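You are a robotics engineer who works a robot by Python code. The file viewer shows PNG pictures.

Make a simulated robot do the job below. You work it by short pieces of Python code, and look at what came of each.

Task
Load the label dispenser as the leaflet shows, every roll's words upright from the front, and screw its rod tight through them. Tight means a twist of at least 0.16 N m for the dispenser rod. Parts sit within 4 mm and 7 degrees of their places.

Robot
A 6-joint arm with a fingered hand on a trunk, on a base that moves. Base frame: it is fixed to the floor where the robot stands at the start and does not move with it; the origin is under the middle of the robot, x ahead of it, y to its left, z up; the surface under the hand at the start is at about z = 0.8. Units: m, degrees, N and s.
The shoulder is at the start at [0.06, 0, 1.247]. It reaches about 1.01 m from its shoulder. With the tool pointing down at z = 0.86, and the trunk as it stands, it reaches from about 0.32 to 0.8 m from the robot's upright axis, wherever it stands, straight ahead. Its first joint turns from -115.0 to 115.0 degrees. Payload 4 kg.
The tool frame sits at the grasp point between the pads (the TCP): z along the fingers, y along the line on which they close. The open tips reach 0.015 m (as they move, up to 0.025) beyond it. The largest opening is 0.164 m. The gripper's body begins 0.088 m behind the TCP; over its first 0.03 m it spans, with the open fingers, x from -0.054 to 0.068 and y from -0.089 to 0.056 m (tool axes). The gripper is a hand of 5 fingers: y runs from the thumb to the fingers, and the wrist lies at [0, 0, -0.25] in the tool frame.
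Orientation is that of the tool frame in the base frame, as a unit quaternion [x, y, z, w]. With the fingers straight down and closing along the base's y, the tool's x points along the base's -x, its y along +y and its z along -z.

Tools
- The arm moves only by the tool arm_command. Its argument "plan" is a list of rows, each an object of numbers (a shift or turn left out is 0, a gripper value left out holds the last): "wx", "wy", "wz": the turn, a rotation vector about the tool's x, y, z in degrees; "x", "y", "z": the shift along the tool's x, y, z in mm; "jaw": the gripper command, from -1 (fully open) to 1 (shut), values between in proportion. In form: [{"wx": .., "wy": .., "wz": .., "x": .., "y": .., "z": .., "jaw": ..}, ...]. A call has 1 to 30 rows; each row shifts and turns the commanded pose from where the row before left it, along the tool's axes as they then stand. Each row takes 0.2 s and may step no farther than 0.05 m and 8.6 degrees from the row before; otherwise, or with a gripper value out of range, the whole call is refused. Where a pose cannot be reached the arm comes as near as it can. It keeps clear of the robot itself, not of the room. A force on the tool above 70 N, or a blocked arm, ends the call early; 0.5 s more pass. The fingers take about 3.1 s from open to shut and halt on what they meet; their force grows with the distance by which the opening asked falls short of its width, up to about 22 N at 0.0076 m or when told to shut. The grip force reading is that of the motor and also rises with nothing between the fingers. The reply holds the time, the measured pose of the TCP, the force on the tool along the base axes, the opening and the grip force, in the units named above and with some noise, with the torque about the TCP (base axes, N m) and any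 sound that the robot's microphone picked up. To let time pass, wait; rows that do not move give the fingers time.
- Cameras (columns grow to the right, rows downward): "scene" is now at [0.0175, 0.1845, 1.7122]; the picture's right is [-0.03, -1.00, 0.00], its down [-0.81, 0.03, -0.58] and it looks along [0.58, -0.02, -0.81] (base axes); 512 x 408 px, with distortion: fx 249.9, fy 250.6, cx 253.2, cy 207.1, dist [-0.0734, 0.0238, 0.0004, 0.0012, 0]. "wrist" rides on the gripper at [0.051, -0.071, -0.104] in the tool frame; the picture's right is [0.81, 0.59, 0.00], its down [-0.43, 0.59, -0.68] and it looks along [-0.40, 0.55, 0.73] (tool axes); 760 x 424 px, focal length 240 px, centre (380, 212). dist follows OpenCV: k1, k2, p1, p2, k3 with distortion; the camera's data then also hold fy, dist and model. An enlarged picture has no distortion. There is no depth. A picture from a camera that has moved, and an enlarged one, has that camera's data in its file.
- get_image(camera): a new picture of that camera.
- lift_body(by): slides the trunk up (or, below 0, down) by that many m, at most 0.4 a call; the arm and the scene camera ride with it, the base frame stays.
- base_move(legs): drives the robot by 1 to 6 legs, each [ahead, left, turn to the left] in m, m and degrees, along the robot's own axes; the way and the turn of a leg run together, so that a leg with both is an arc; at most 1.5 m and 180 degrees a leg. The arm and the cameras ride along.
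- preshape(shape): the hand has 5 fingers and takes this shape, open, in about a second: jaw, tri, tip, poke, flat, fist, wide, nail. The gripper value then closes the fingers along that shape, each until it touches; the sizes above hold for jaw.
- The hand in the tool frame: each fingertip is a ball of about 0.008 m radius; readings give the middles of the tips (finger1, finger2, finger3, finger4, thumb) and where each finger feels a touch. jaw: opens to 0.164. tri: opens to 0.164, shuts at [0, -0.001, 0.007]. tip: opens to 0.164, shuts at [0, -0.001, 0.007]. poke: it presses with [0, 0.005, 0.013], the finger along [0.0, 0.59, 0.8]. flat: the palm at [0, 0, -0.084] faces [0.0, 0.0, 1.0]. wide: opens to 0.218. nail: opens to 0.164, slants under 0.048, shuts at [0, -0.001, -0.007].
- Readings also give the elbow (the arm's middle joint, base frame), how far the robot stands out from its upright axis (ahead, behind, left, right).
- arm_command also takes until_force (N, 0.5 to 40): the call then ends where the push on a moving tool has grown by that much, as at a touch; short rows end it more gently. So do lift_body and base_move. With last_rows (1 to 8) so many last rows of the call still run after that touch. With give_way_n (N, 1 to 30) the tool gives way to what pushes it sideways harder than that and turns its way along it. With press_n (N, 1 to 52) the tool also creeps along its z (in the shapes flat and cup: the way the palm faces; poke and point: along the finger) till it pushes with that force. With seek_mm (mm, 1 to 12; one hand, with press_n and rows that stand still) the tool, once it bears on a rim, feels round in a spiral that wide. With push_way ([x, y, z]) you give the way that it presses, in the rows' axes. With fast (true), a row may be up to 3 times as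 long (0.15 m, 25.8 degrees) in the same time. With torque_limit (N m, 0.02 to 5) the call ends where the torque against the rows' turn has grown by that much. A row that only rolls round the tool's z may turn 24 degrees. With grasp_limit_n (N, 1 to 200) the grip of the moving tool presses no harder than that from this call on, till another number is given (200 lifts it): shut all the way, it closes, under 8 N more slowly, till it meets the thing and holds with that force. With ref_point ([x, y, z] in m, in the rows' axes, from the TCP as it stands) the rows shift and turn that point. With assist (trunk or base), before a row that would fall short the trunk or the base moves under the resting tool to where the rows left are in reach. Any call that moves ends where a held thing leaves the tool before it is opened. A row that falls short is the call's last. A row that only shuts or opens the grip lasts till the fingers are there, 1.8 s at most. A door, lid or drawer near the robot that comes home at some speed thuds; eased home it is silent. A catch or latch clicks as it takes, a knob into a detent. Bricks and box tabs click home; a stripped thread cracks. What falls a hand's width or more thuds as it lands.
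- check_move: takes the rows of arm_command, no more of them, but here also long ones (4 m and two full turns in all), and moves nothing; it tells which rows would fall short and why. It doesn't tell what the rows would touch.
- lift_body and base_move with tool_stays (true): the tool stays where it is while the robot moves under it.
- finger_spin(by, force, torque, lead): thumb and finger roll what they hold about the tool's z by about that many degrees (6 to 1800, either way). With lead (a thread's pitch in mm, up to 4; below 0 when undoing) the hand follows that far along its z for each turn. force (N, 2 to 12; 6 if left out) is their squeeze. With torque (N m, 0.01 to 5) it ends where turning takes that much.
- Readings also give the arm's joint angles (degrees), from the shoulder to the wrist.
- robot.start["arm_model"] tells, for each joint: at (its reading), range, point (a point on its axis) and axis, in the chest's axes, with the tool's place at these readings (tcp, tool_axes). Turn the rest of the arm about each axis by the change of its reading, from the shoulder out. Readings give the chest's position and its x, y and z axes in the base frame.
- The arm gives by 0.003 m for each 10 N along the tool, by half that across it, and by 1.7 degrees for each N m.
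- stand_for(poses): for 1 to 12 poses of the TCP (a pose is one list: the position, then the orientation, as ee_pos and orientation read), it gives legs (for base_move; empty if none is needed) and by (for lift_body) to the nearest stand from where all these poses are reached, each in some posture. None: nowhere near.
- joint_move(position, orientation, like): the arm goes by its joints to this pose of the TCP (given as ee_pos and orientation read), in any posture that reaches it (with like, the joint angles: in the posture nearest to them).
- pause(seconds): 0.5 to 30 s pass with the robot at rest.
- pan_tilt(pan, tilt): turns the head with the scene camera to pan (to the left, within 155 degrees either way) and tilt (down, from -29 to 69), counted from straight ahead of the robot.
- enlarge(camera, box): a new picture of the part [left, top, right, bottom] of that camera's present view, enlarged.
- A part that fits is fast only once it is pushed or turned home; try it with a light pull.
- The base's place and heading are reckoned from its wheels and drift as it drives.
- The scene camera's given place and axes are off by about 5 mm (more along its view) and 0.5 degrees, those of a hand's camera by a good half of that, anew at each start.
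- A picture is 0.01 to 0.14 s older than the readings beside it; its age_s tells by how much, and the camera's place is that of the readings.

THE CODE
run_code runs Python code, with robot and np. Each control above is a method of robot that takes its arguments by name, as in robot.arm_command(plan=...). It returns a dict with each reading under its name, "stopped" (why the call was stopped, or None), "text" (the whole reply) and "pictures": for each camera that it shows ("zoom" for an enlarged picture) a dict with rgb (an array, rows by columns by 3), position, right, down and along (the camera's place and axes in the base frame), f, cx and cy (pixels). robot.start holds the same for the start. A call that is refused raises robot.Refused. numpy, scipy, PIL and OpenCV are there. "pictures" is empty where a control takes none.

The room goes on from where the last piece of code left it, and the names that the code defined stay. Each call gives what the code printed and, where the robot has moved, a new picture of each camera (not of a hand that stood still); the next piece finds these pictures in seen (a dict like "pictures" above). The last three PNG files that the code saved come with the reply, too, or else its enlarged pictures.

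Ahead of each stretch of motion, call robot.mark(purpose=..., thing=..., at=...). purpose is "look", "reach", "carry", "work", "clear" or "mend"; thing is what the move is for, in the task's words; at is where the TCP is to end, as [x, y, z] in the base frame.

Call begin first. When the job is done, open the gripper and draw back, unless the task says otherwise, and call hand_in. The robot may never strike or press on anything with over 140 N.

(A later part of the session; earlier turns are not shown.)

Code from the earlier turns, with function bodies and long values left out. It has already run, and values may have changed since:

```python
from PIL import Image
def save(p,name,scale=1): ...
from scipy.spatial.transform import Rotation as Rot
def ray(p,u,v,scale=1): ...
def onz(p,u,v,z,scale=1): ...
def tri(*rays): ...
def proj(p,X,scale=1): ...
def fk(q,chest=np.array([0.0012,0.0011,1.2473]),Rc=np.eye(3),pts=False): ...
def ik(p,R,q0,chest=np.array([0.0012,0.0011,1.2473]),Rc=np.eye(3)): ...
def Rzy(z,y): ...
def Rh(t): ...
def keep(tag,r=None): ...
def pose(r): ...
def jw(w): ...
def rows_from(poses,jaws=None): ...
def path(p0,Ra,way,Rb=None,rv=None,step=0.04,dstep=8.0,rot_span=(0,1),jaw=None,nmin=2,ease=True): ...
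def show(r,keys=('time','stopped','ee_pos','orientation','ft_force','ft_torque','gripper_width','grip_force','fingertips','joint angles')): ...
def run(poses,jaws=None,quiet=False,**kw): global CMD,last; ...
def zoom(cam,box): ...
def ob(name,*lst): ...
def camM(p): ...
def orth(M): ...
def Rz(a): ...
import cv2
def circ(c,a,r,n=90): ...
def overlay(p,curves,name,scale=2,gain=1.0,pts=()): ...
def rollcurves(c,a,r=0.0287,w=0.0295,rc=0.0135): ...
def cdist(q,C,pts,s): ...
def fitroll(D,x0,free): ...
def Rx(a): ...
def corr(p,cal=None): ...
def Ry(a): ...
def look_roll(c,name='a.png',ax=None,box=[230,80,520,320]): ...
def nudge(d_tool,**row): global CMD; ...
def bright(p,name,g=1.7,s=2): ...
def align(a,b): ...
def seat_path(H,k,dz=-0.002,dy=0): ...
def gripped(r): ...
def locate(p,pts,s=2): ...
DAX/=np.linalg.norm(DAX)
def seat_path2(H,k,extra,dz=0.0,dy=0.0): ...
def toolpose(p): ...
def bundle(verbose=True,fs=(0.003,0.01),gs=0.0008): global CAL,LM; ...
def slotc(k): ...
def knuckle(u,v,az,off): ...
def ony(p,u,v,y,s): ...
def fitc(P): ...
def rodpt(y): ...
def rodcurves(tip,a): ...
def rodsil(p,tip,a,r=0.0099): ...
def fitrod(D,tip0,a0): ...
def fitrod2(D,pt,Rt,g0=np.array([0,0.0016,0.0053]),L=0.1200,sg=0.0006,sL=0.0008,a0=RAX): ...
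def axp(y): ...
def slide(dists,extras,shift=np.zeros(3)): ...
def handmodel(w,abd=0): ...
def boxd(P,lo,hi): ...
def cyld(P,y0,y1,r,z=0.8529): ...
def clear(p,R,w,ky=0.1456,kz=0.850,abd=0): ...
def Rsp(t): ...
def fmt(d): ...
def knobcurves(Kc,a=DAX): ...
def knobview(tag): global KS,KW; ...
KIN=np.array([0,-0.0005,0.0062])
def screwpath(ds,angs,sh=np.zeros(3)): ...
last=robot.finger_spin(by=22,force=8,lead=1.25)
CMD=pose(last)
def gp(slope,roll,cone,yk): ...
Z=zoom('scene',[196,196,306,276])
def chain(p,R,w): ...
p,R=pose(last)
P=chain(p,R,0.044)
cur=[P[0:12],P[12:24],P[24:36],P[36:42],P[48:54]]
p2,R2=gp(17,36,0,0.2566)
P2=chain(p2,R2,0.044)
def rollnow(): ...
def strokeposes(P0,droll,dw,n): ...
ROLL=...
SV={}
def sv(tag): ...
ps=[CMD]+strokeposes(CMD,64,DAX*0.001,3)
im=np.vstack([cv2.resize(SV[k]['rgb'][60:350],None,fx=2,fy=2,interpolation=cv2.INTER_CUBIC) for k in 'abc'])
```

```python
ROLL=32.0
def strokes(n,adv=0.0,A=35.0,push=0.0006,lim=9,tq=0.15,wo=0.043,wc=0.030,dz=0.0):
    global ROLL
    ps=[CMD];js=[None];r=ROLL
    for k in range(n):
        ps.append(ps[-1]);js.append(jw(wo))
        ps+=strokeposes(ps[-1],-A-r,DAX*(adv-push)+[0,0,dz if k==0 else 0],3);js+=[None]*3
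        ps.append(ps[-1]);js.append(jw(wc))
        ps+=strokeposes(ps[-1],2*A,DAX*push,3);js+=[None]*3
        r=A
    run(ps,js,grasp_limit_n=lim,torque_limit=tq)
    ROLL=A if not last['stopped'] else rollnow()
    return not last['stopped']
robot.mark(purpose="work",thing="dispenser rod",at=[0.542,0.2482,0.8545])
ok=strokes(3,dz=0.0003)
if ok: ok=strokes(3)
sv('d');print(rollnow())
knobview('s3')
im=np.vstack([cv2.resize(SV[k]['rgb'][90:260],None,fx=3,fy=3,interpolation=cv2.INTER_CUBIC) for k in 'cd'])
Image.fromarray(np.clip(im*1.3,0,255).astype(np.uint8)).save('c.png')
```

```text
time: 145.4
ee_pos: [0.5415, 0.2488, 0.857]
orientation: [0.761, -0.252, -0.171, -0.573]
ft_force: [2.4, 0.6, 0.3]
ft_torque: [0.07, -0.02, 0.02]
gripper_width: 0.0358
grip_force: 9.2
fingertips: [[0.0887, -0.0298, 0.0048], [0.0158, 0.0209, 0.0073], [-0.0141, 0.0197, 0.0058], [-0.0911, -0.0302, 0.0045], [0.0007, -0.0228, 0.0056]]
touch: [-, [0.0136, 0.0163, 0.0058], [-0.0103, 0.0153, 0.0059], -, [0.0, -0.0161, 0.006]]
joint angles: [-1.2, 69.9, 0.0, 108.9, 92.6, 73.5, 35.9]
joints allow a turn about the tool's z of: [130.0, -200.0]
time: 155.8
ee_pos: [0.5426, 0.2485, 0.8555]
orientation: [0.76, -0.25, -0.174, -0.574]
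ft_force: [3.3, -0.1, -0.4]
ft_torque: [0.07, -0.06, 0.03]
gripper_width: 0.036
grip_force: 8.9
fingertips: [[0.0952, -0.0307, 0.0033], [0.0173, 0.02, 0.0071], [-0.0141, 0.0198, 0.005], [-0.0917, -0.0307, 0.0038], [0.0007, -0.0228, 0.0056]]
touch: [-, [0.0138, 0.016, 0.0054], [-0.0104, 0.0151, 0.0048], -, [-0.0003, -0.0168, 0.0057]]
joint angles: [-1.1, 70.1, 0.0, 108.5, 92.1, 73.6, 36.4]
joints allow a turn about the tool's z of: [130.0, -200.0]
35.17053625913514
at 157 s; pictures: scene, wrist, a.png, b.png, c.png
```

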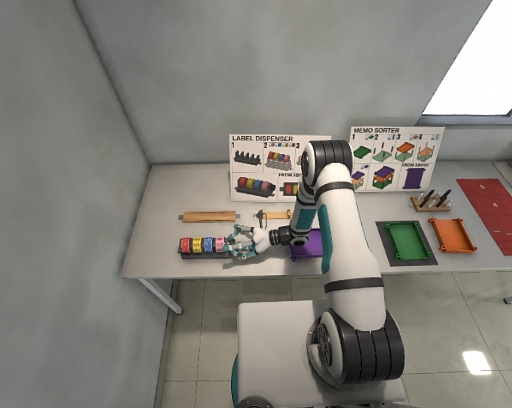

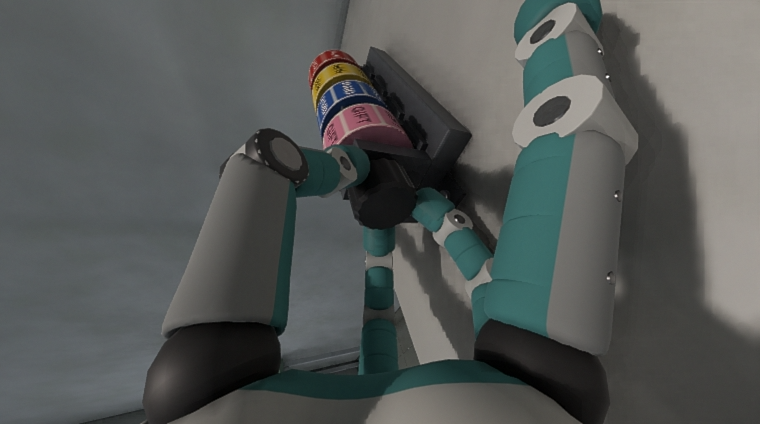

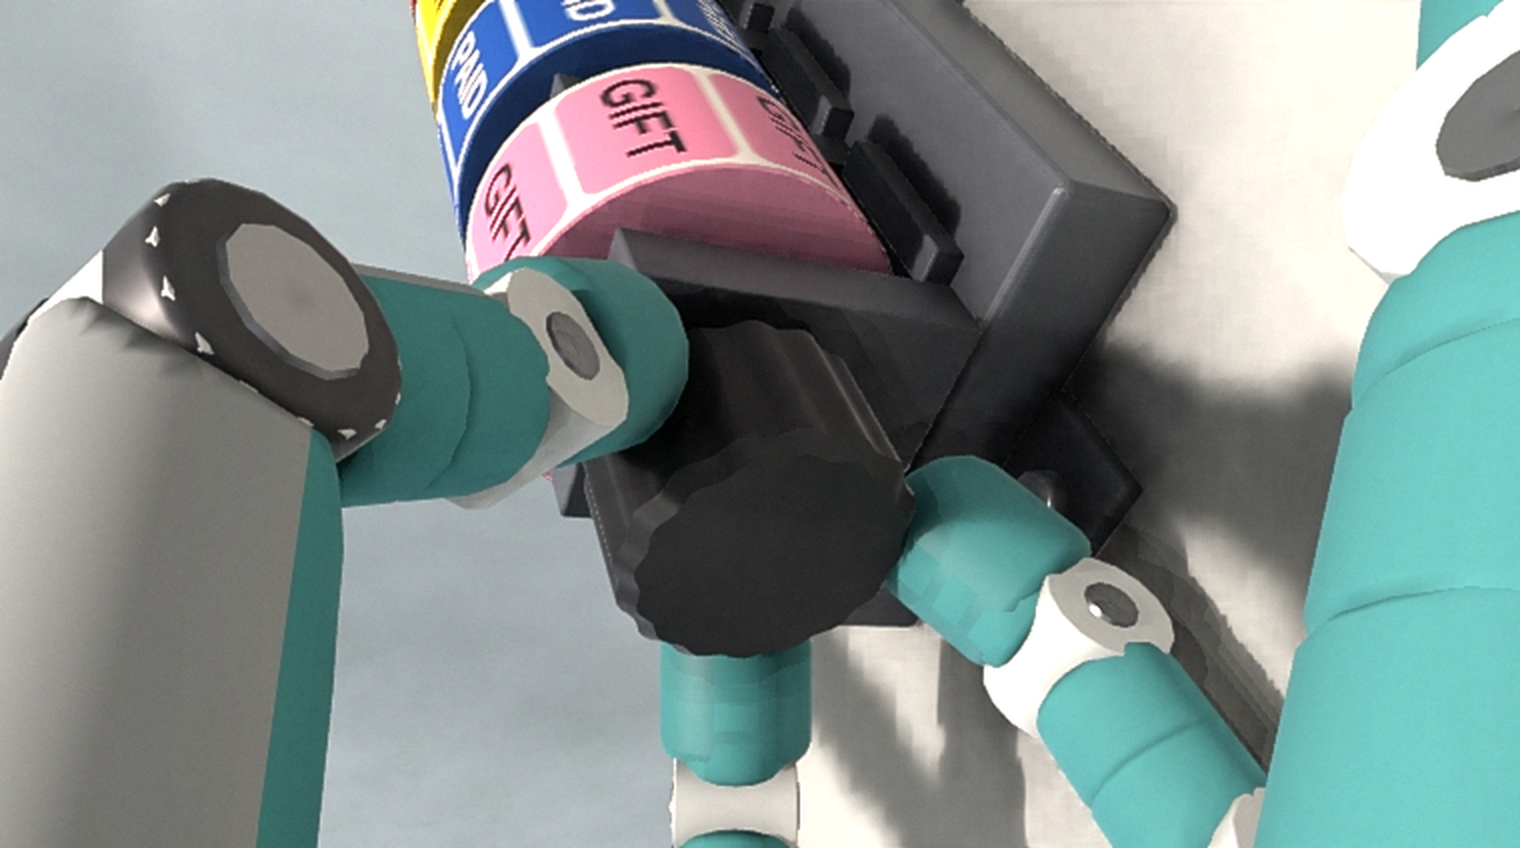

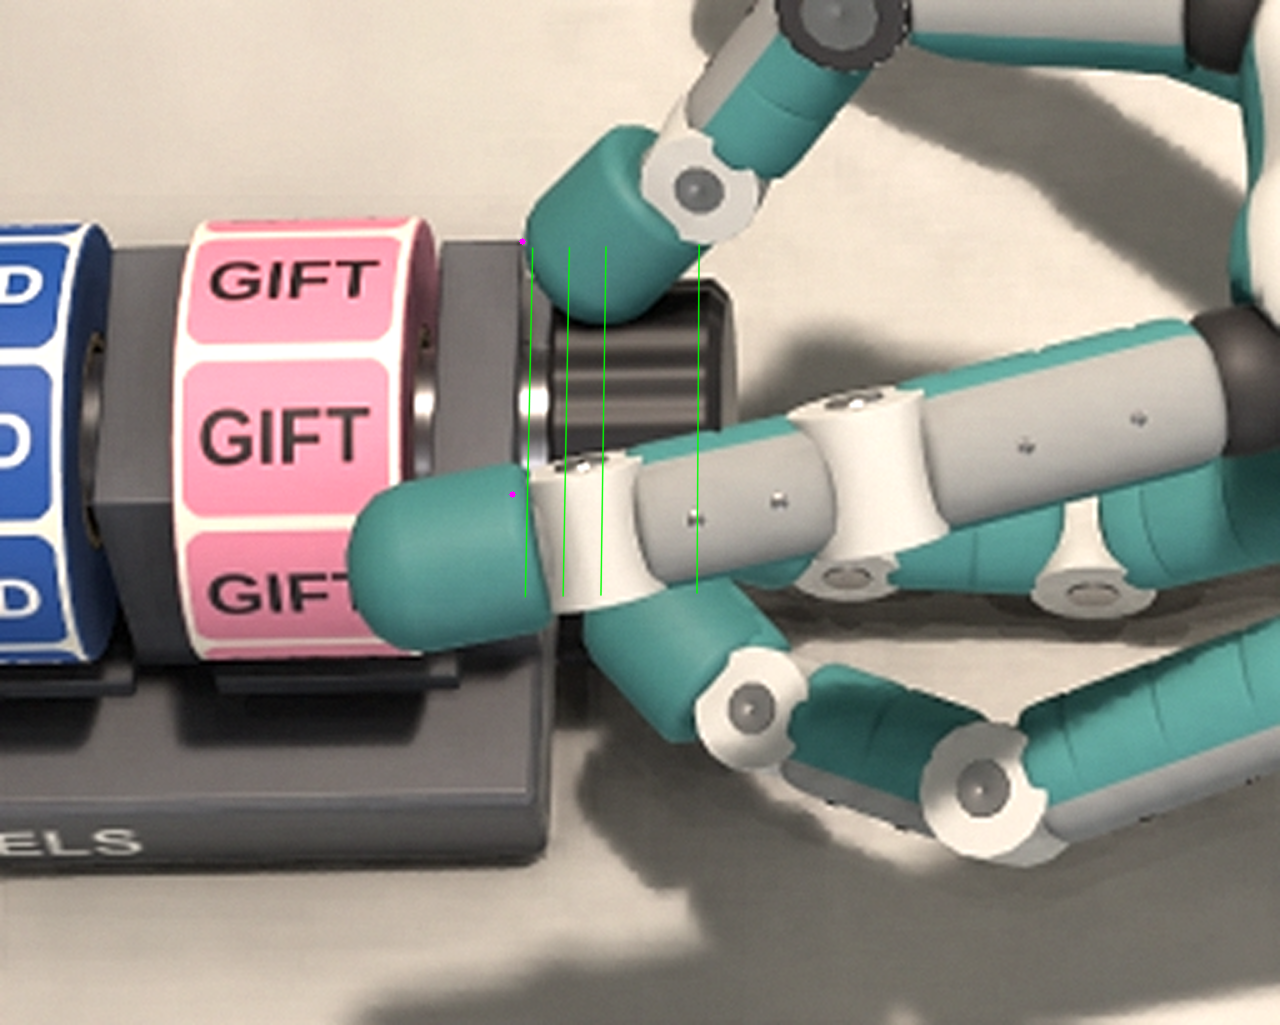

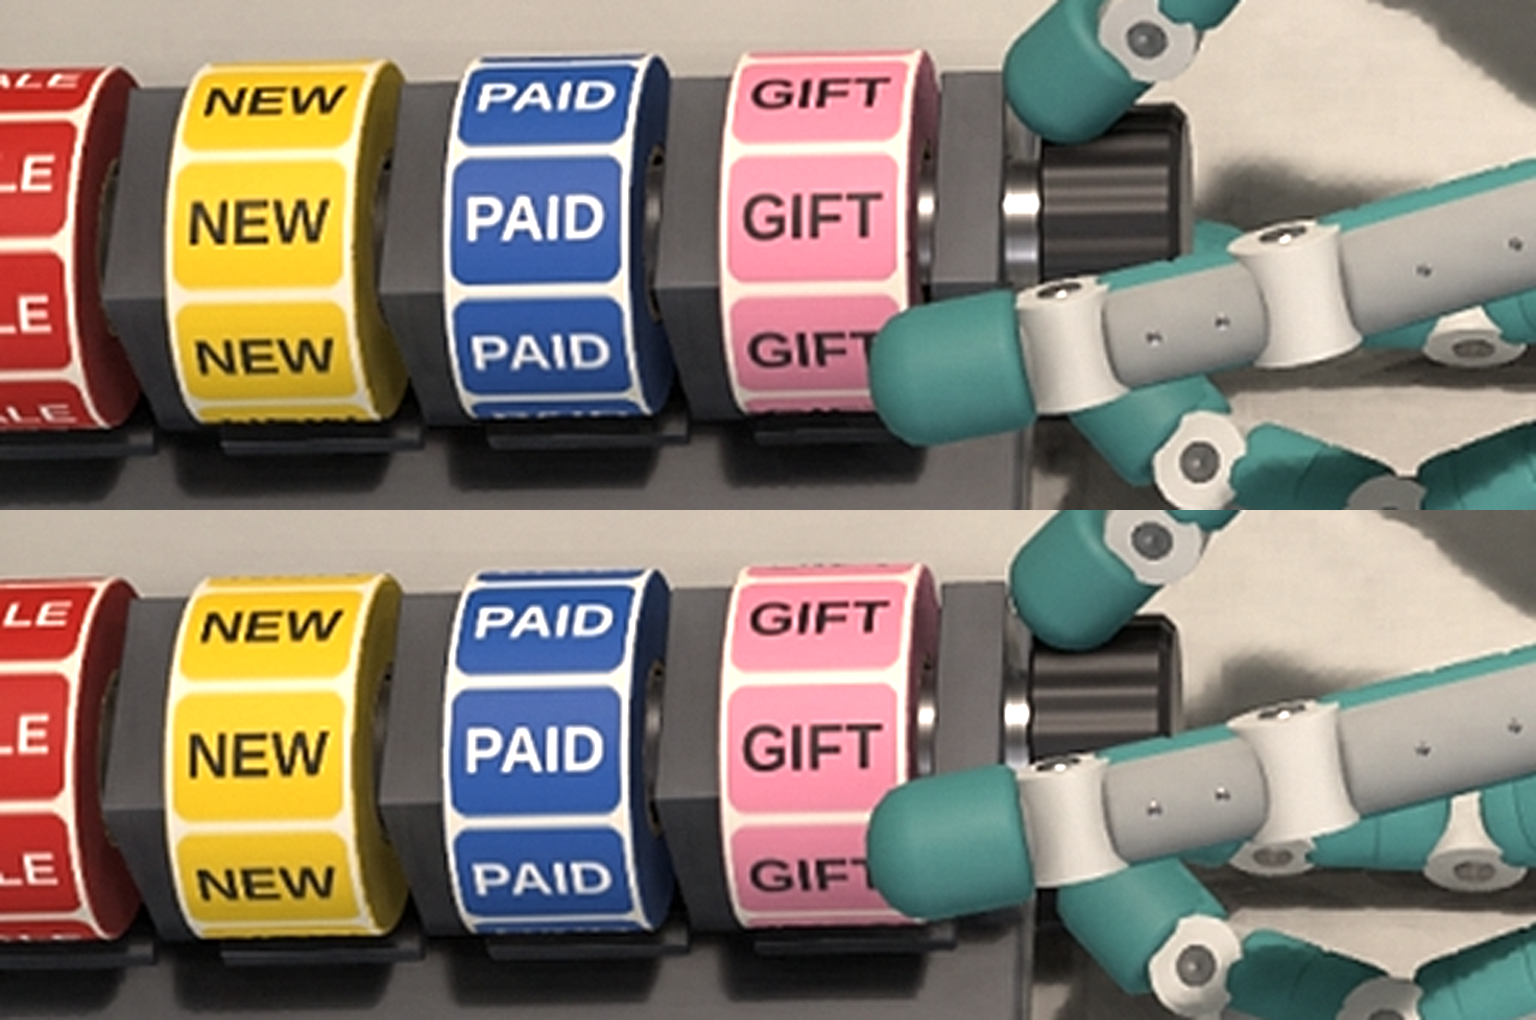

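```python
robot.mark(purpose="work",thing="dispenser rod",at=[0.542,0.2503,0.855])
for i in range(3):
    ok=strokes(3,adv=0.0002)
    if not ok: break
print(rollnow())
knobview('s4')
```

```text
time: 167.8
ee_pos: [0.5418, 0.2486, 0.8562]
orientation: [0.761, -0.254, -0.171, -0.571]
ft_force: [2.6, 0.0, 1.1]
ft_torque: [0.04, -0.07, 0.03]
gripper_width: 0.0356
grip_force: 8.7
fingertips: [[0.0966, -0.0307, 0.0024], [0.0162, 0.0196, 0.0068], [-0.0144, 0.0197, 0.0051], [-0.095, -0.0308, 0.0019], [0.0007, -0.0228, 0.0056]]
touch: [-, [0.0132, 0.0164, 0.0045], [-0.0112, 0.0153, 0.0045], -, [-0.0006, -0.0176, 0.0062]]
joint angles: [-1.4, 69.8, 0.0, 109.0, 92.8, 73.2, 36.3]
joints allow a turn about the tool's z of: [130.0, -200.0]
time: 178.3
ee_pos: [0.5416, 0.251, 0.8565]
orientation: [0.762, -0.253, -0.171, -0.571]
ft_force: [3.9, -0.1, 0.6]
ft_torque: [0.05, -0.04, 0.03]
gripper_width: 0.0375
grip_force: 9.3
fingertips: [[0.0963, -0.0321, 0.0026], [0.016, 0.0201, 0.0063], [-0.0142, 0.0211, 0.0052], [-0.0899, -0.0286, 0.0052], [-0.0003, -0.023, 0.0039]]
touch: [-, [0.0131, 0.0156, 0.0072], [-0.01, 0.0167, 0.0048], -, [0.0003, -0.0168, 0.0063]]
joint angles: [-1.5, 69.6, 0.0, 109.1, 92.9, 73.2, 36.2]
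joints allow a turn about the tool's z of: [130.0, -200.0]
time: 187.7
ee_pos: [0.5419, 0.2517, 0.8549]
orientation: [0.761, -0.252, -0.171, -0.573]
ft_force: [2.1, 0.9, 0.3]
ft_torque: [0.07, -0.06, 0.01]
gripper_width: 0.0357
grip_force: 9.1
fingertips: [[0.1023, -0.0327, -0.0006], [0.018, 0.0199, 0.007], [-0.0139, 0.0208, 0.0048], [-0.1013, -0.0333, -0.0005], [0.0002, -0.0219, 0.005]]
touch: [-, [0.014, 0.0172, 0.0047], [-0.01, 0.0155, 0.0047], -, [0.0003, -0.0171, 0.0085]]
joint angles: [-1.7, 69.8, 0.0, 108.9, 93.0, 73.4, 36.2]
joints allow a turn about the tool's z of: [130.0, -200.0]
35.14161109568391
at 188 s; pictures: scene, wrist, a.png, b.png
```

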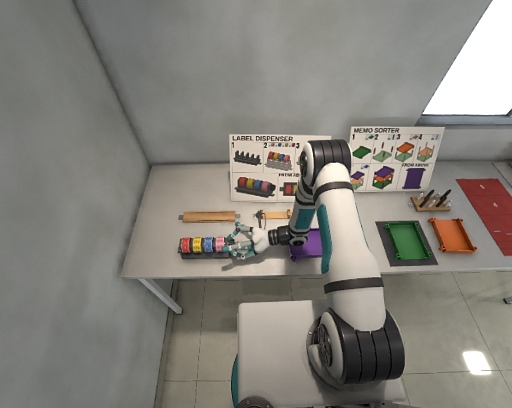

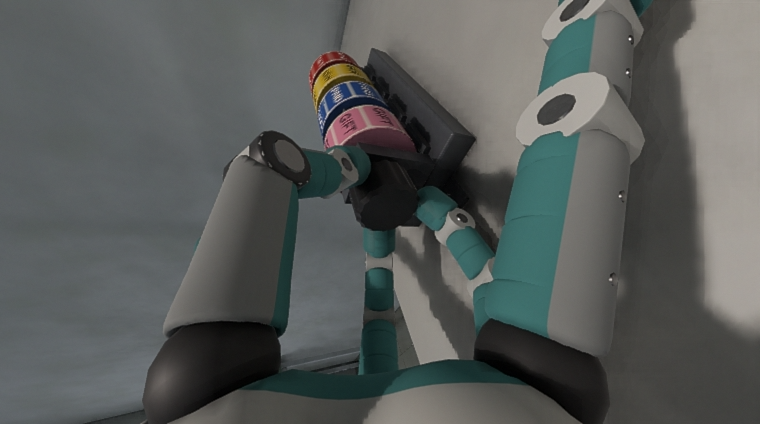

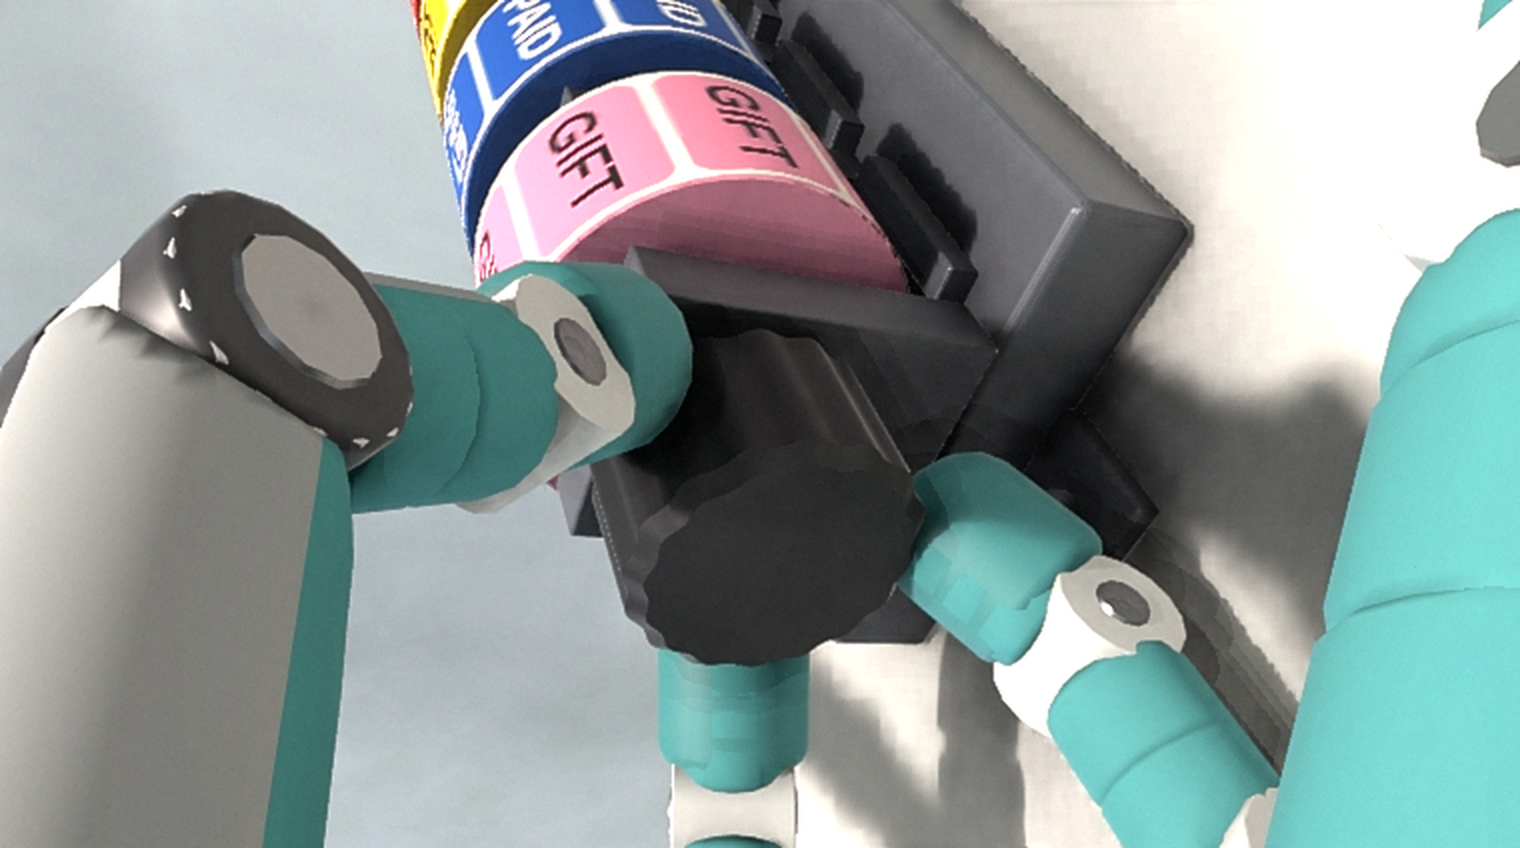

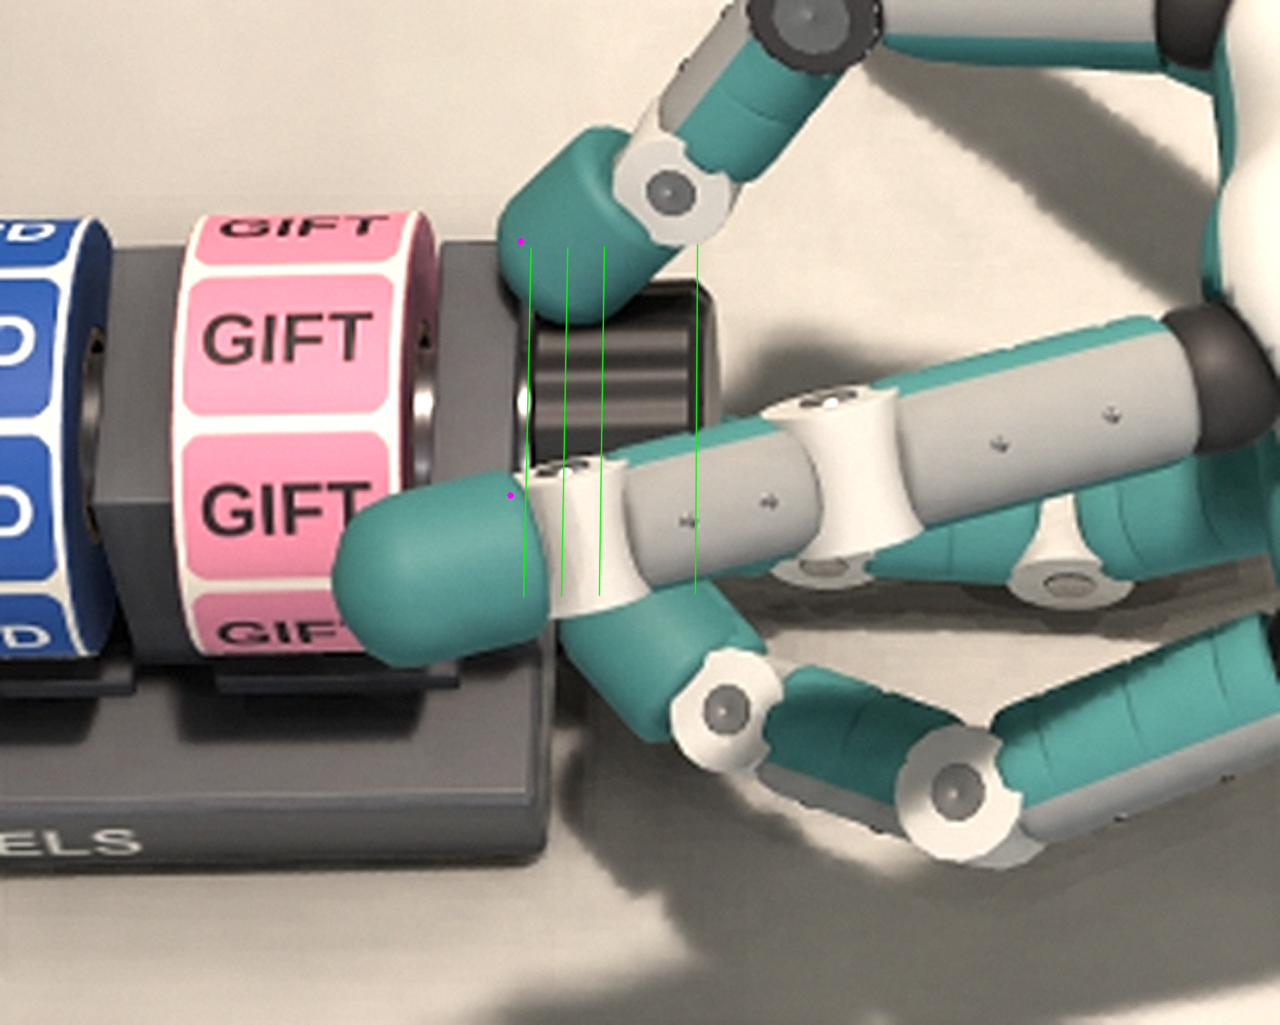

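```python
def tz(r=None):
    r=r or last;p,R=pose(r);t=np.array(r['ft_torque']);return round(float(-t@R[:,2]),3),round(float(-t@DAX),3)
def stroke2(n,adv=0.0,A=35.0,nt=5,lim=9,tq=0.13,wo=0.043,wc=0.030):
    global ROLL
    ps=[CMD];js=[None];r=ROLL
    for k in range(n):
        ps.append(ps[-1]);js.append(jw(wo))
        ps+=strokeposes(ps[-1],-A-r,DAX*((adv if k==0 else 0)-0.0003),3);js+=[None]*3
        ps.append(ps[-1]);js.append(jw(wc))
        ps+=strokeposes(ps[-1],2*A,DAX*0.0003,nt);js+=[None]*nt
        r=A
    run(ps,js,grasp_limit_n=lim,torque_limit=tq)
    ROLL=A if not last['stopped'] else rollnow()
    print('torque',tz(),'roll',round(rollnow(),1))
    return not last['stopped']
robot.mark(purpose="work",thing="dispenser rod",at=[0.542,0.251,0.855])
ok=stroke2(2,adv=-0.0006,nt=4)
for i in range(3):
    if not ok or tz()[0]>0.12: break
    ok=stroke2(1,nt=6)
knobview('s5')
```

```text
time: 195.0
ee_pos: [0.5428, 0.2516, 0.8569]
orientation: [0.762, -0.252, -0.17, -0.572]
ft_force: [3.6, 0.6, 0.7]
ft_torque: [0.05, -0.06, 0.01]
gripper_width: 0.0357
grip_force: 9.2
fingertips: [[0.089, -0.0296, 0.0058], [0.0174, 0.0205, 0.0072], [-0.0142, 0.0203, 0.0056], [-0.0937, -0.0294, 0.0028], [0.0002, -0.0219, 0.005]]
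touch: [-, [0.0138, 0.0173, 0.0052], [-0.0101, 0.0159, 0.0065], -, [-0.0001, -0.0157, 0.0062]]
joint angles: [-1.6, 69.6, 0.0, 109.2, 93.1, 73.2, 36.1]
joints allow a turn about the tool's z of: [130.0, -200.0]
torque (0.059, 0.059) roll 35.1
time: 199.9
ee_pos: [0.5426, 0.2516, 0.8566]
orientation: [0.763, -0.251, -0.173, -0.571]
ft_force: [4.4, 1.2, 0.6]
ft_torque: [0.03, -0.04, 0.0]
gripper_width: 0.0367
grip_force: 9.0
fingertips: [[0.089, -0.0296, 0.0058], [0.0169, 0.0209, 0.0067], [-0.0141, 0.0196, 0.0045], [-0.0998, -0.0331, -0.0006], [0.0002, -0.0219, 0.005]]
touch: [-, [0.0143, 0.0167, 0.0057], [-0.0102, 0.0159, 0.0046], -, [0.0015, -0.0157, 0.006]]
joint angles: [-1.5, 69.7, 0.0, 108.9, 92.6, 73.3, 36.4]
joints allow a turn about the tool's z of: [130.0, -200.0]
torque (0.038, 0.039) roll 35.2
time: 204.5
ee_pos: [0.5432, 0.2503, 0.8554]
orientation: [0.761, -0.253, -0.174, -0.572]
ft_force: [5.1, 0.7, -0.2]
ft_torque: [0.07, -0.09, -0.01]
gripper_width: 0.0367
grip_force: 9.1
fingertips: [[0.089, -0.0296, 0.0058], [0.018, 0.0213, 0.0069], [-0.0138, 0.0204, 0.0041], [-0.095, -0.032, 0.003], [-0.0003, -0.0215, 0.0049]]
touch: [-, [0.0134, 0.0168, 0.0049], [-0.0098, 0.0154, 0.0051], -, [-0.0003, -0.0158, 0.0067]]
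joint angles: [-1.5, 69.7, 0.0, 108.8, 92.7, 73.4, 36.6]
joints allow a turn about the tool's z of: [130.0, -200.0]
torque (0.082, 0.089) roll 35.4
time: 210.0
ee_pos: [0.5419, 0.2501, 0.8576]
orientation: [0.76, -0.252, -0.172, -0.573]
ft_force: [3.5, -1.4, 0.1]
ft_torque: [0.02, -0.15, -0.01]
gripper_width: 0.037
grip_force: 9.2
fingertips: [[0.0906, -0.0287, 0.0053], [0.0169, 0.0209, 0.0076], [-0.0138, 0.02, 0.0067], [-0.0901, -0.0291, 0.0059], [0.0004, -0.0223, 0.0041]]
touch: [-, [0.0139, 0.0166, 0.0045], [-0.0082, 0.016, 0.0051], -, [0.0001, -0.0163, 0.0061]]
joint angles: [-1.4, 69.8, 0.0, 108.9, 92.7, 73.6, 36.2]
joints allow a turn about the tool's z of: [130.0, -200.0]
torque (0.14, 0.15) roll 35.2
at 210 s; pictures: scene, wrist, a.png, b.png
```

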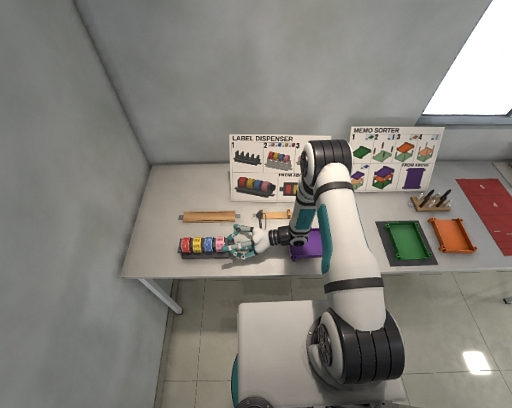

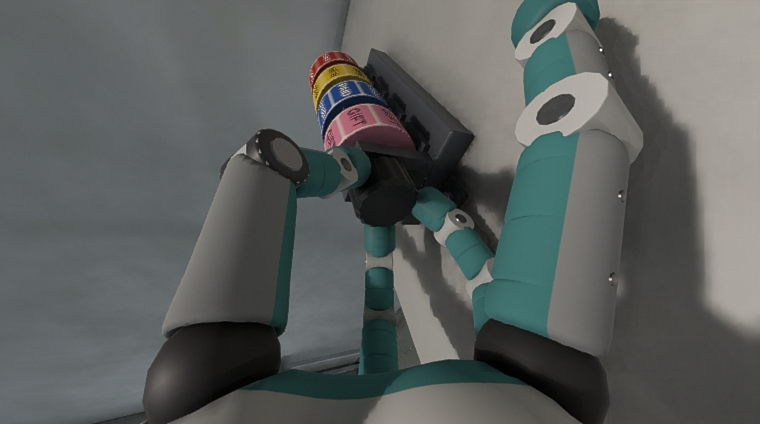

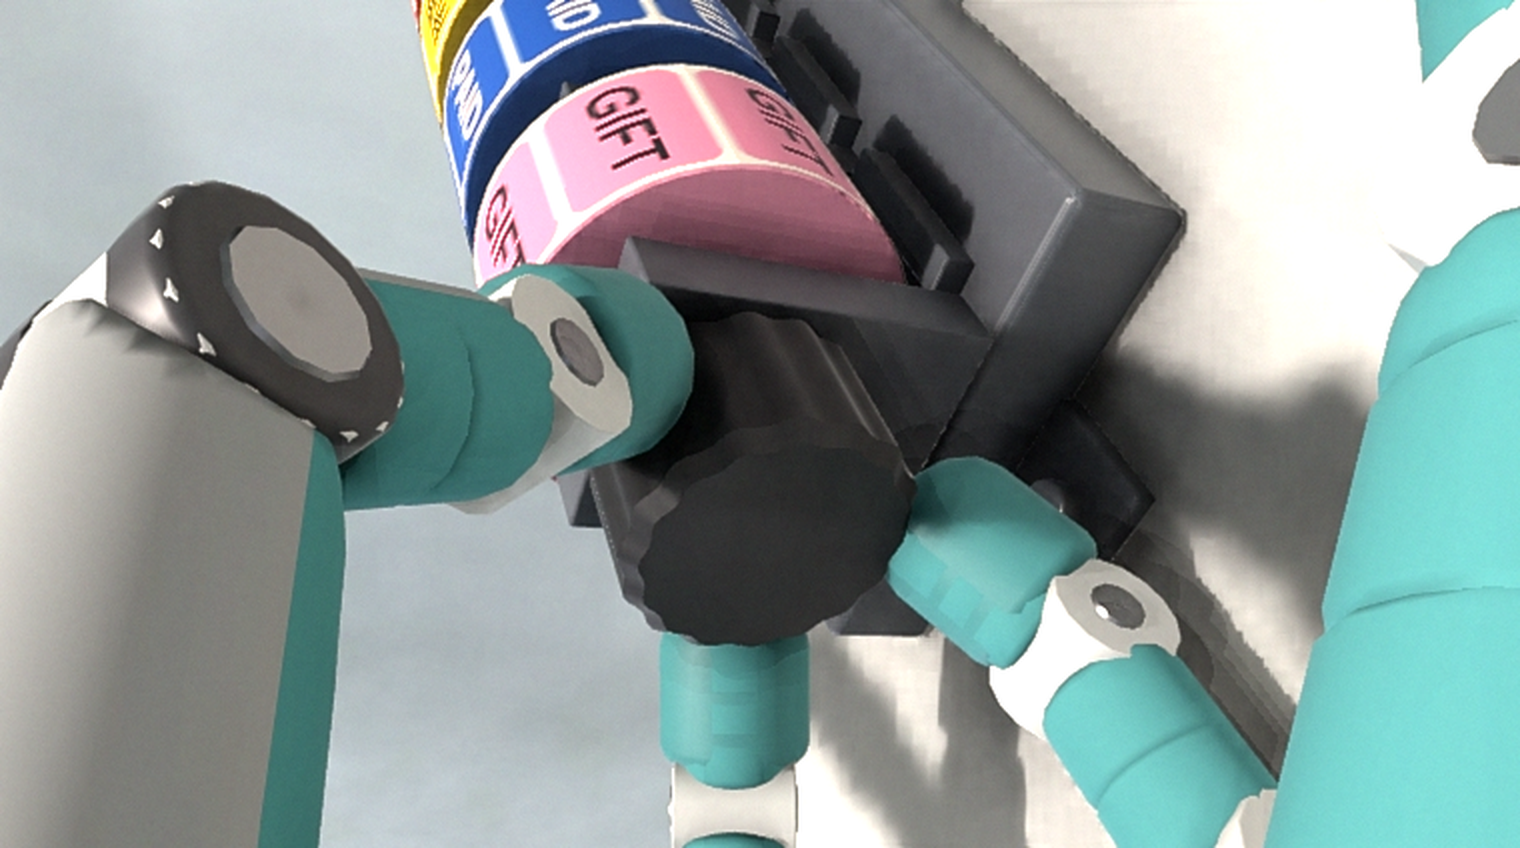

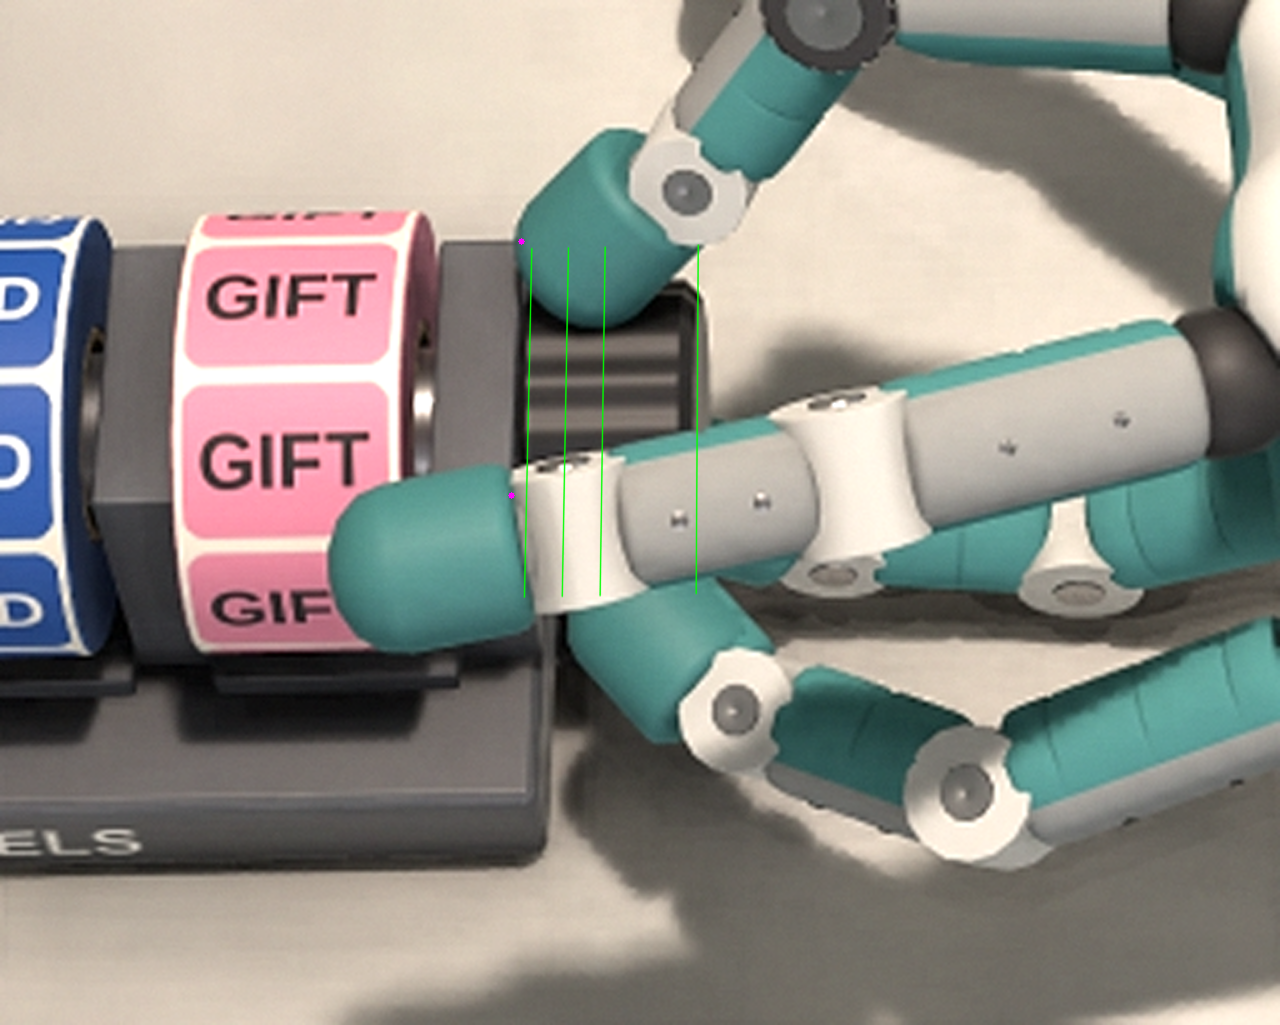

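```python
def tax(r):
    p,R=pose(r);K=p+R@KIN;t=np.array(r['ft_torque']);F=np.array(r['ft_force'])
    return float(-(t+np.cross(p-K,F))@DAX)
print(list(last.keys()))
g=robot.get_image(camera='scene');print(list(g.keys()));print(g['text'])
p0,R0=CMD;print(np.round(p0,4),np.round(p0+R0@KIN,4),ROLL)
R1=R0@Rz(-50);K=p0+R1@KIN
for a in (0,10,20,26,30):
    E=Rot.from_rotvec(DAX*np.radians(a)).as_matrix()
    print(a,fmt(clear(K+E@(p0-K),E@R1,0.036,ky=0.247,kz=0.8529)))
```

```text
['stopped', 'text', 'time', 'ee_pos', 'orientation', 'ft_force', 'ft_torque', 'gripper_width', 'grip_force', 'shape', 'fingertips', 'touch', 'joint angles', 'elbow', "joints allow a turn about the tool's z of", 'trunk travel left (down, up)', 'robot x, y, heading', 'stands out', 'chest position', 'chest axes', 'head pan, tilt', 'pictures']
['stopped', 'text', 'taken', 'pictures']
taken
[0.5413 0.2498 0.8561] [0.5418 0.2558 0.8547] 35.0
0 {'table': 7, 'purple': 42, 'walls': 2, 'base': 12, 'rolls': 9, 'knob': -4, 'rod': 4}
10 {'table': 11, 'purple': 41, 'walls': 3, 'base': 12, 'rolls': 9, 'knob': -4, 'rod': 4}
20 {'table': 10, 'purple': 38, 'walls': 3, 'base': 11, 'rolls': 9, 'knob': -4, 'rod': 4}
26 {'table': 7, 'purple': 36, 'walls': 3, 'base': 10, 'rolls': 9, 'knob': -4, 'rod': 4}
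30 {'table': 5, 'purple': 34, 'walls': 2, 'base': 10, 'rolls': 9, 'knob': -4, 'rod': 4}
at 210 s; pictures: none, as the robot has not moved
```

```python
robot.mark(purpose="work",thing="dispenser rod",at=[0.5418,0.251,0.8555])
ps=[CMD,CMD]+strokeposes(CMD,-50,DAX*0.001+[0.0003,0,-0.0005],3)
run(ps,[None,jw(0.043),None,None,None],until_force=6)
print('zero',round(tax(last),3))
assert not last['stopped']
run([CMD,CMD],[None,1.0],grasp_limit_n=16)
print('gripped',round(tax(last),3))
T0=tax(last)
ps=screwpath([0]*12,np.arange(1,13)*2.0)
R_start=pose(last)[1]
run(ps,None,torque_limit=float(np.clip(0.22-T0,0.12,0.24)))
print('torque',round(tax(last),3),'turned',np.degrees(Rot.from_matrix(pose(last)[1]@R_start.T).as_rotvec()).round(1))
print(last['text'].split('\n')[-1])
knobview('s6')
```

```text
time: 212.0
ee_pos: [0.5417, 0.2505, 0.8575]
orientation: [0.796, 0.096, 0.086, -0.591]
ft_force: [-0.3, 0.3, -0.4]
ft_torque: [0.01, 0.02, 0.0]
gripper_width: 0.0426
grip_force: 0.0
fingertips: [[0.0906, -0.0287, 0.0053], [0.019, 0.0231, 0.0071], [-0.0177, 0.023, 0.0062], [-0.0894, -0.0287, 0.0043], [-0.0007, -0.0248, 0.0053]]
touch: [-, -, [-0.0125, 0.0177, 0.0037], -, -]
joint angles: [-1.5, 69.8, 0.0, 108.7, 92.5, 73.4, -13.8]
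joints allow a turn about the tool's z of: [180.0, -150.0]
zero -0.02
time: 213.3
ee_pos: [0.5418, 0.2511, 0.857]
orientation: [0.797, 0.095, 0.086, -0.591]
ft_force: [2.7, 2.0, 0.3]
mean force: [0.68, -0.08, 0.22]
ft_torque: [0.0, -0.02, 0.01]
gripper_width: 0.035
grip_force: 13.3
fingertips: [[0.1054, -0.0338, -0.005], [0.0157, 0.0203, 0.007], [-0.0161, 0.0221, 0.0061], [-0.1052, -0.0341, -0.0044], [0.0001, -0.0208, 0.0064]]
touch: [-, [0.0107, 0.0174, 0.0063], [-0.012, 0.0182, 0.0038], -, [-0.001, -0.0159, 0.0073]]
joint angles: [-1.6, 69.7, 0.0, 108.8, 92.7, 73.3, -13.7]
joints allow a turn about the tool's z of: [180.0, -150.0]
gripped 0.017
STOPPED stopped in row 6: the torque grew by the amount asked; the commanded pose is now the measured one
time: 215.5
ee_pos: [0.5421, 0.2512, 0.8571]
orientation: [0.801, 0.046, 0.022, -0.597]
ft_force: [2.0, 1.2, 0.1]
ft_torque: [0.1, -0.21, 0.02]
gripper_width: 0.0339
grip_force: 15.6
fingertips: [[0.0898, -0.0283, 0.005], [0.0166, 0.0193, 0.007], [-0.0143, 0.0234, 0.0058], [-0.0886, -0.029, 0.0056], [0.0001, -0.0208, 0.0064]]
touch: [-, [0.0124, 0.0164, 0.0055], [-0.0107, 0.0192, 0.0036], -, [0.0, -0.0158, 0.0066]]
joint angles: [-1.5, 70.0, 0.0, 106.9, 89.5, 73.4, -2.3]
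joints allow a turn about the tool's z of: [170.0, -170.0]
stopped in row 6: the torque grew by the amount asked; the commanded pose is now the measured one
torque 0.206 turned [ 0.1  9.3 -0.1]
stopped in row 6: the torque grew by the amount asked; the commanded pose is now the measured one
at 215 s; pictures: scene, wrist, a.png, b.png
```

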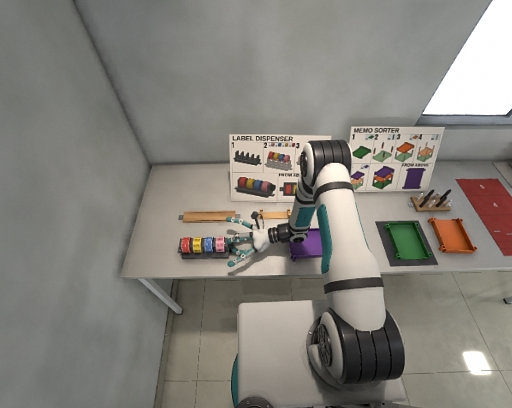

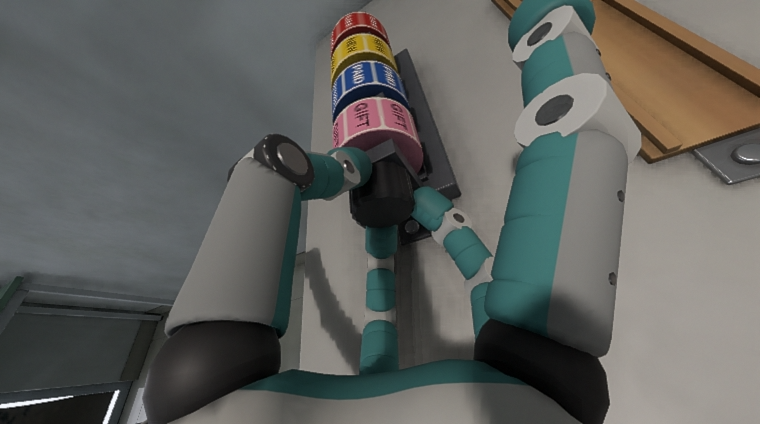

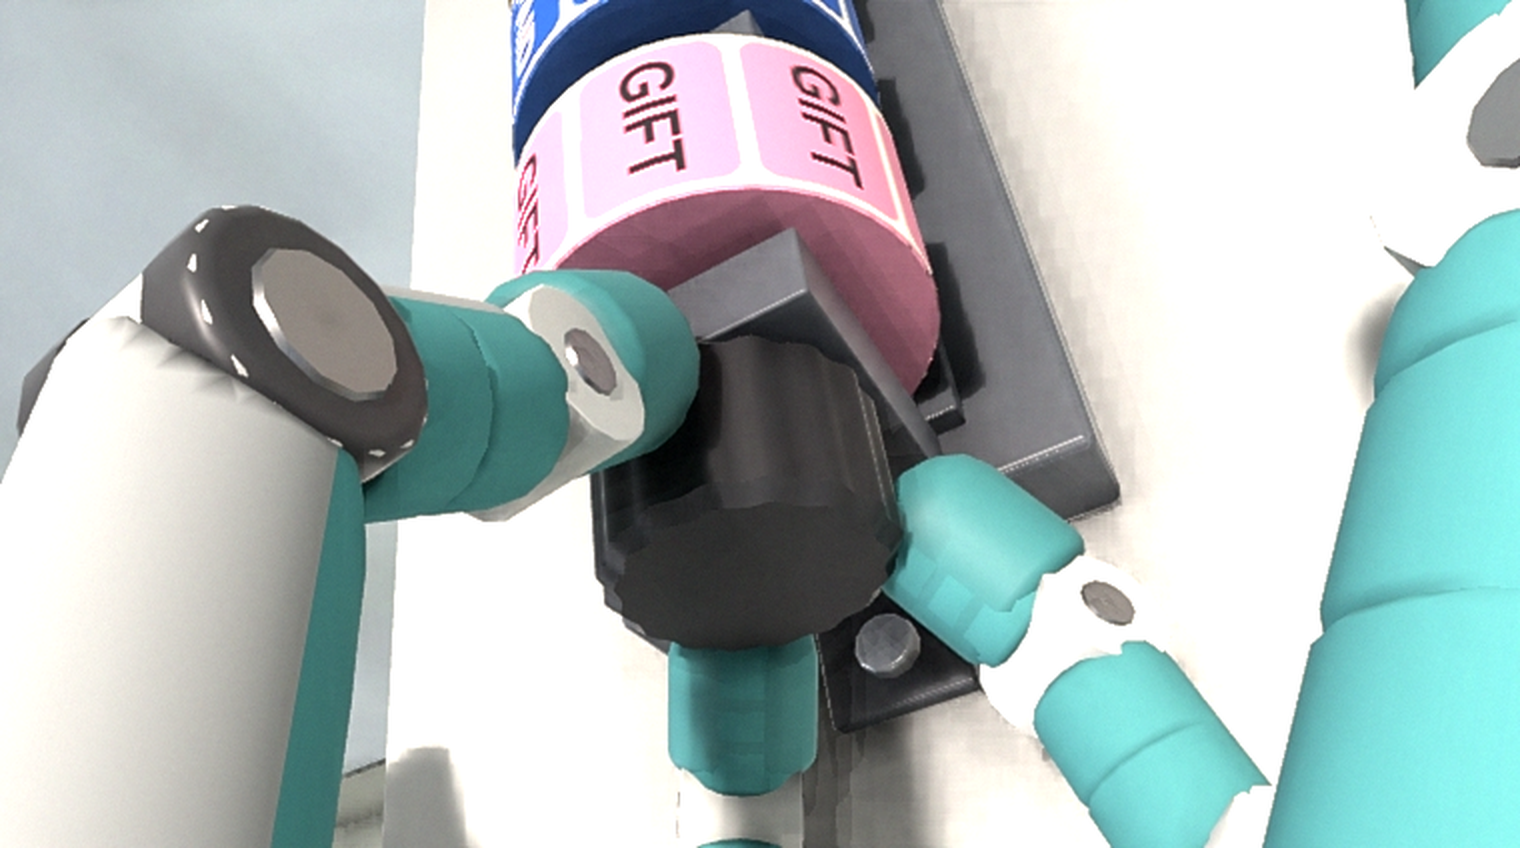

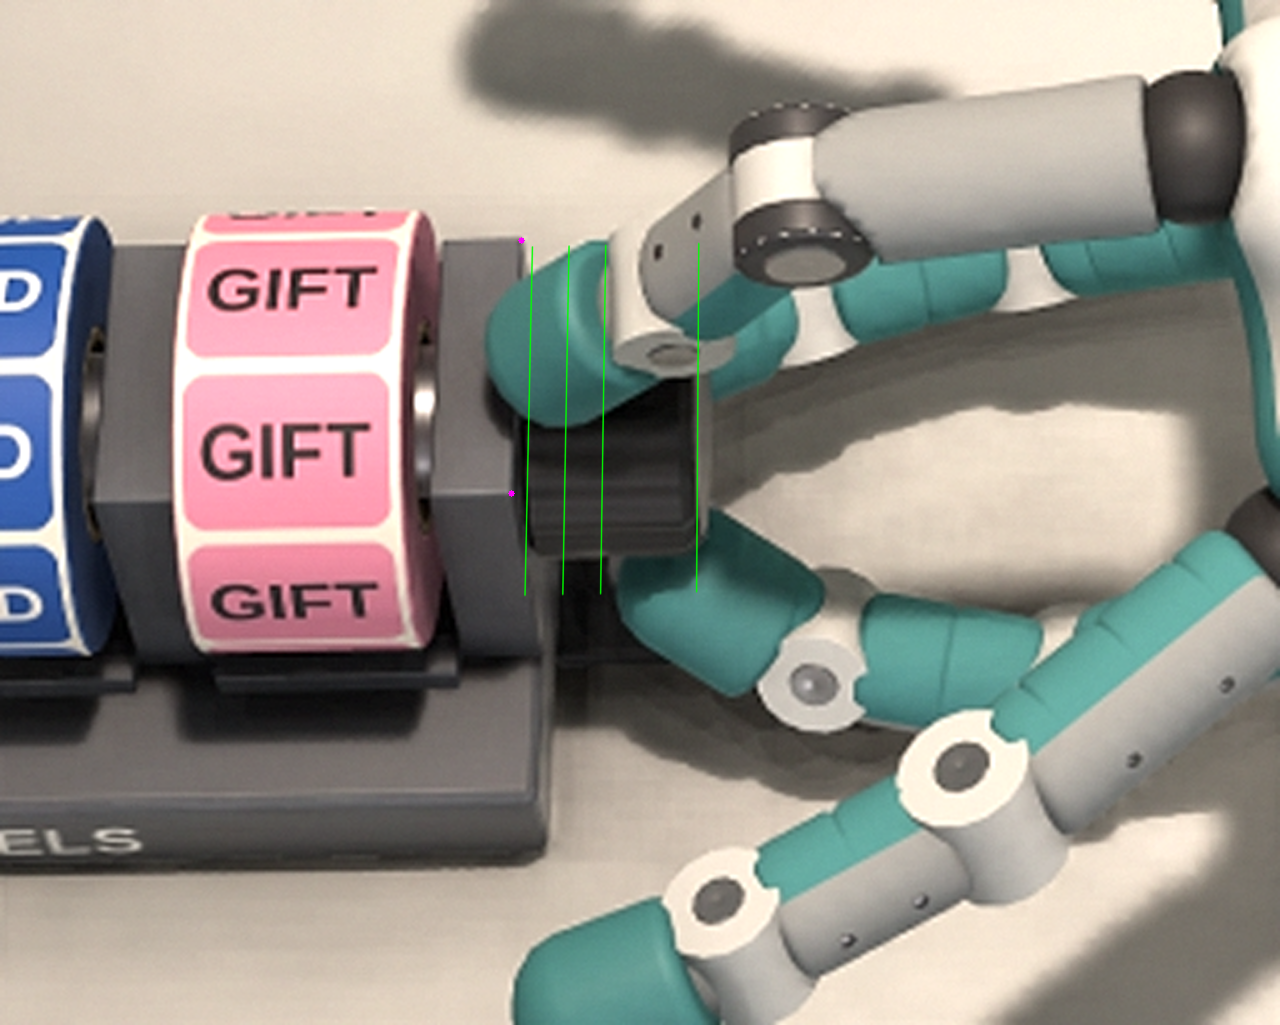

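```python
ps=screwpath([0]*4,np.arange(1,5)*1.1)
run(ps,None,torque_limit=0.09)
vals=[tax(last)]
for i in range(2):
    r=robot.pause(seconds=0.5);vals.append(tax(r));print(r['ft_torque'],r['ft_force'],r.get('mean force'))
last=r
print(np.round(vals,3),'turned',np.degrees(Rot.from_matrix(pose(last)[1]@R_start.T).as_rotvec()).round(1))
print([k for k in last.keys() if 'sound' in k or 'heard' in k])
knobview('s7')
```

```text
time: 216.7
ee_pos: [0.5434, 0.251, 0.8567]
orientation: [0.801, 0.024, -0.009, -0.599]
ft_force: [3.6, 1.0, -1.1]
ft_torque: [0.09, -0.28, -0.01]
gripper_width: 0.0336
grip_force: 16.3
fingertips: [[0.0898, -0.0283, 0.005], [0.0162, 0.0202, 0.0073], [-0.0156, 0.0225, 0.0061], [-0.0886, -0.029, 0.0056], [0.0, -0.0212, 0.0049]]
touch: [-, [0.0119, 0.0165, 0.0062], [-0.0124, 0.0175, 0.0035], -, [0.0004, -0.0166, 0.0068]]
joint angles: [-1.5, 70.2, 0.0, 105.9, 87.8, 73.7, 3.1]
joints allow a turn about the tool's z of: [160.0, -170.0]
[0.12, -0.27, 0.02] [4.7, 0.8, -0.2] [3.79, 0.58, -0.04]
[0.1, -0.24, 0.01] [4.3, 0.5, -0.1] [4.39, 0.62, 0.21]
[0.273 0.262 0.233] turned [ 0.1 13.6 -0. ]
[]
at 218 s; pictures: scene, wrist, a.png, b.png
```

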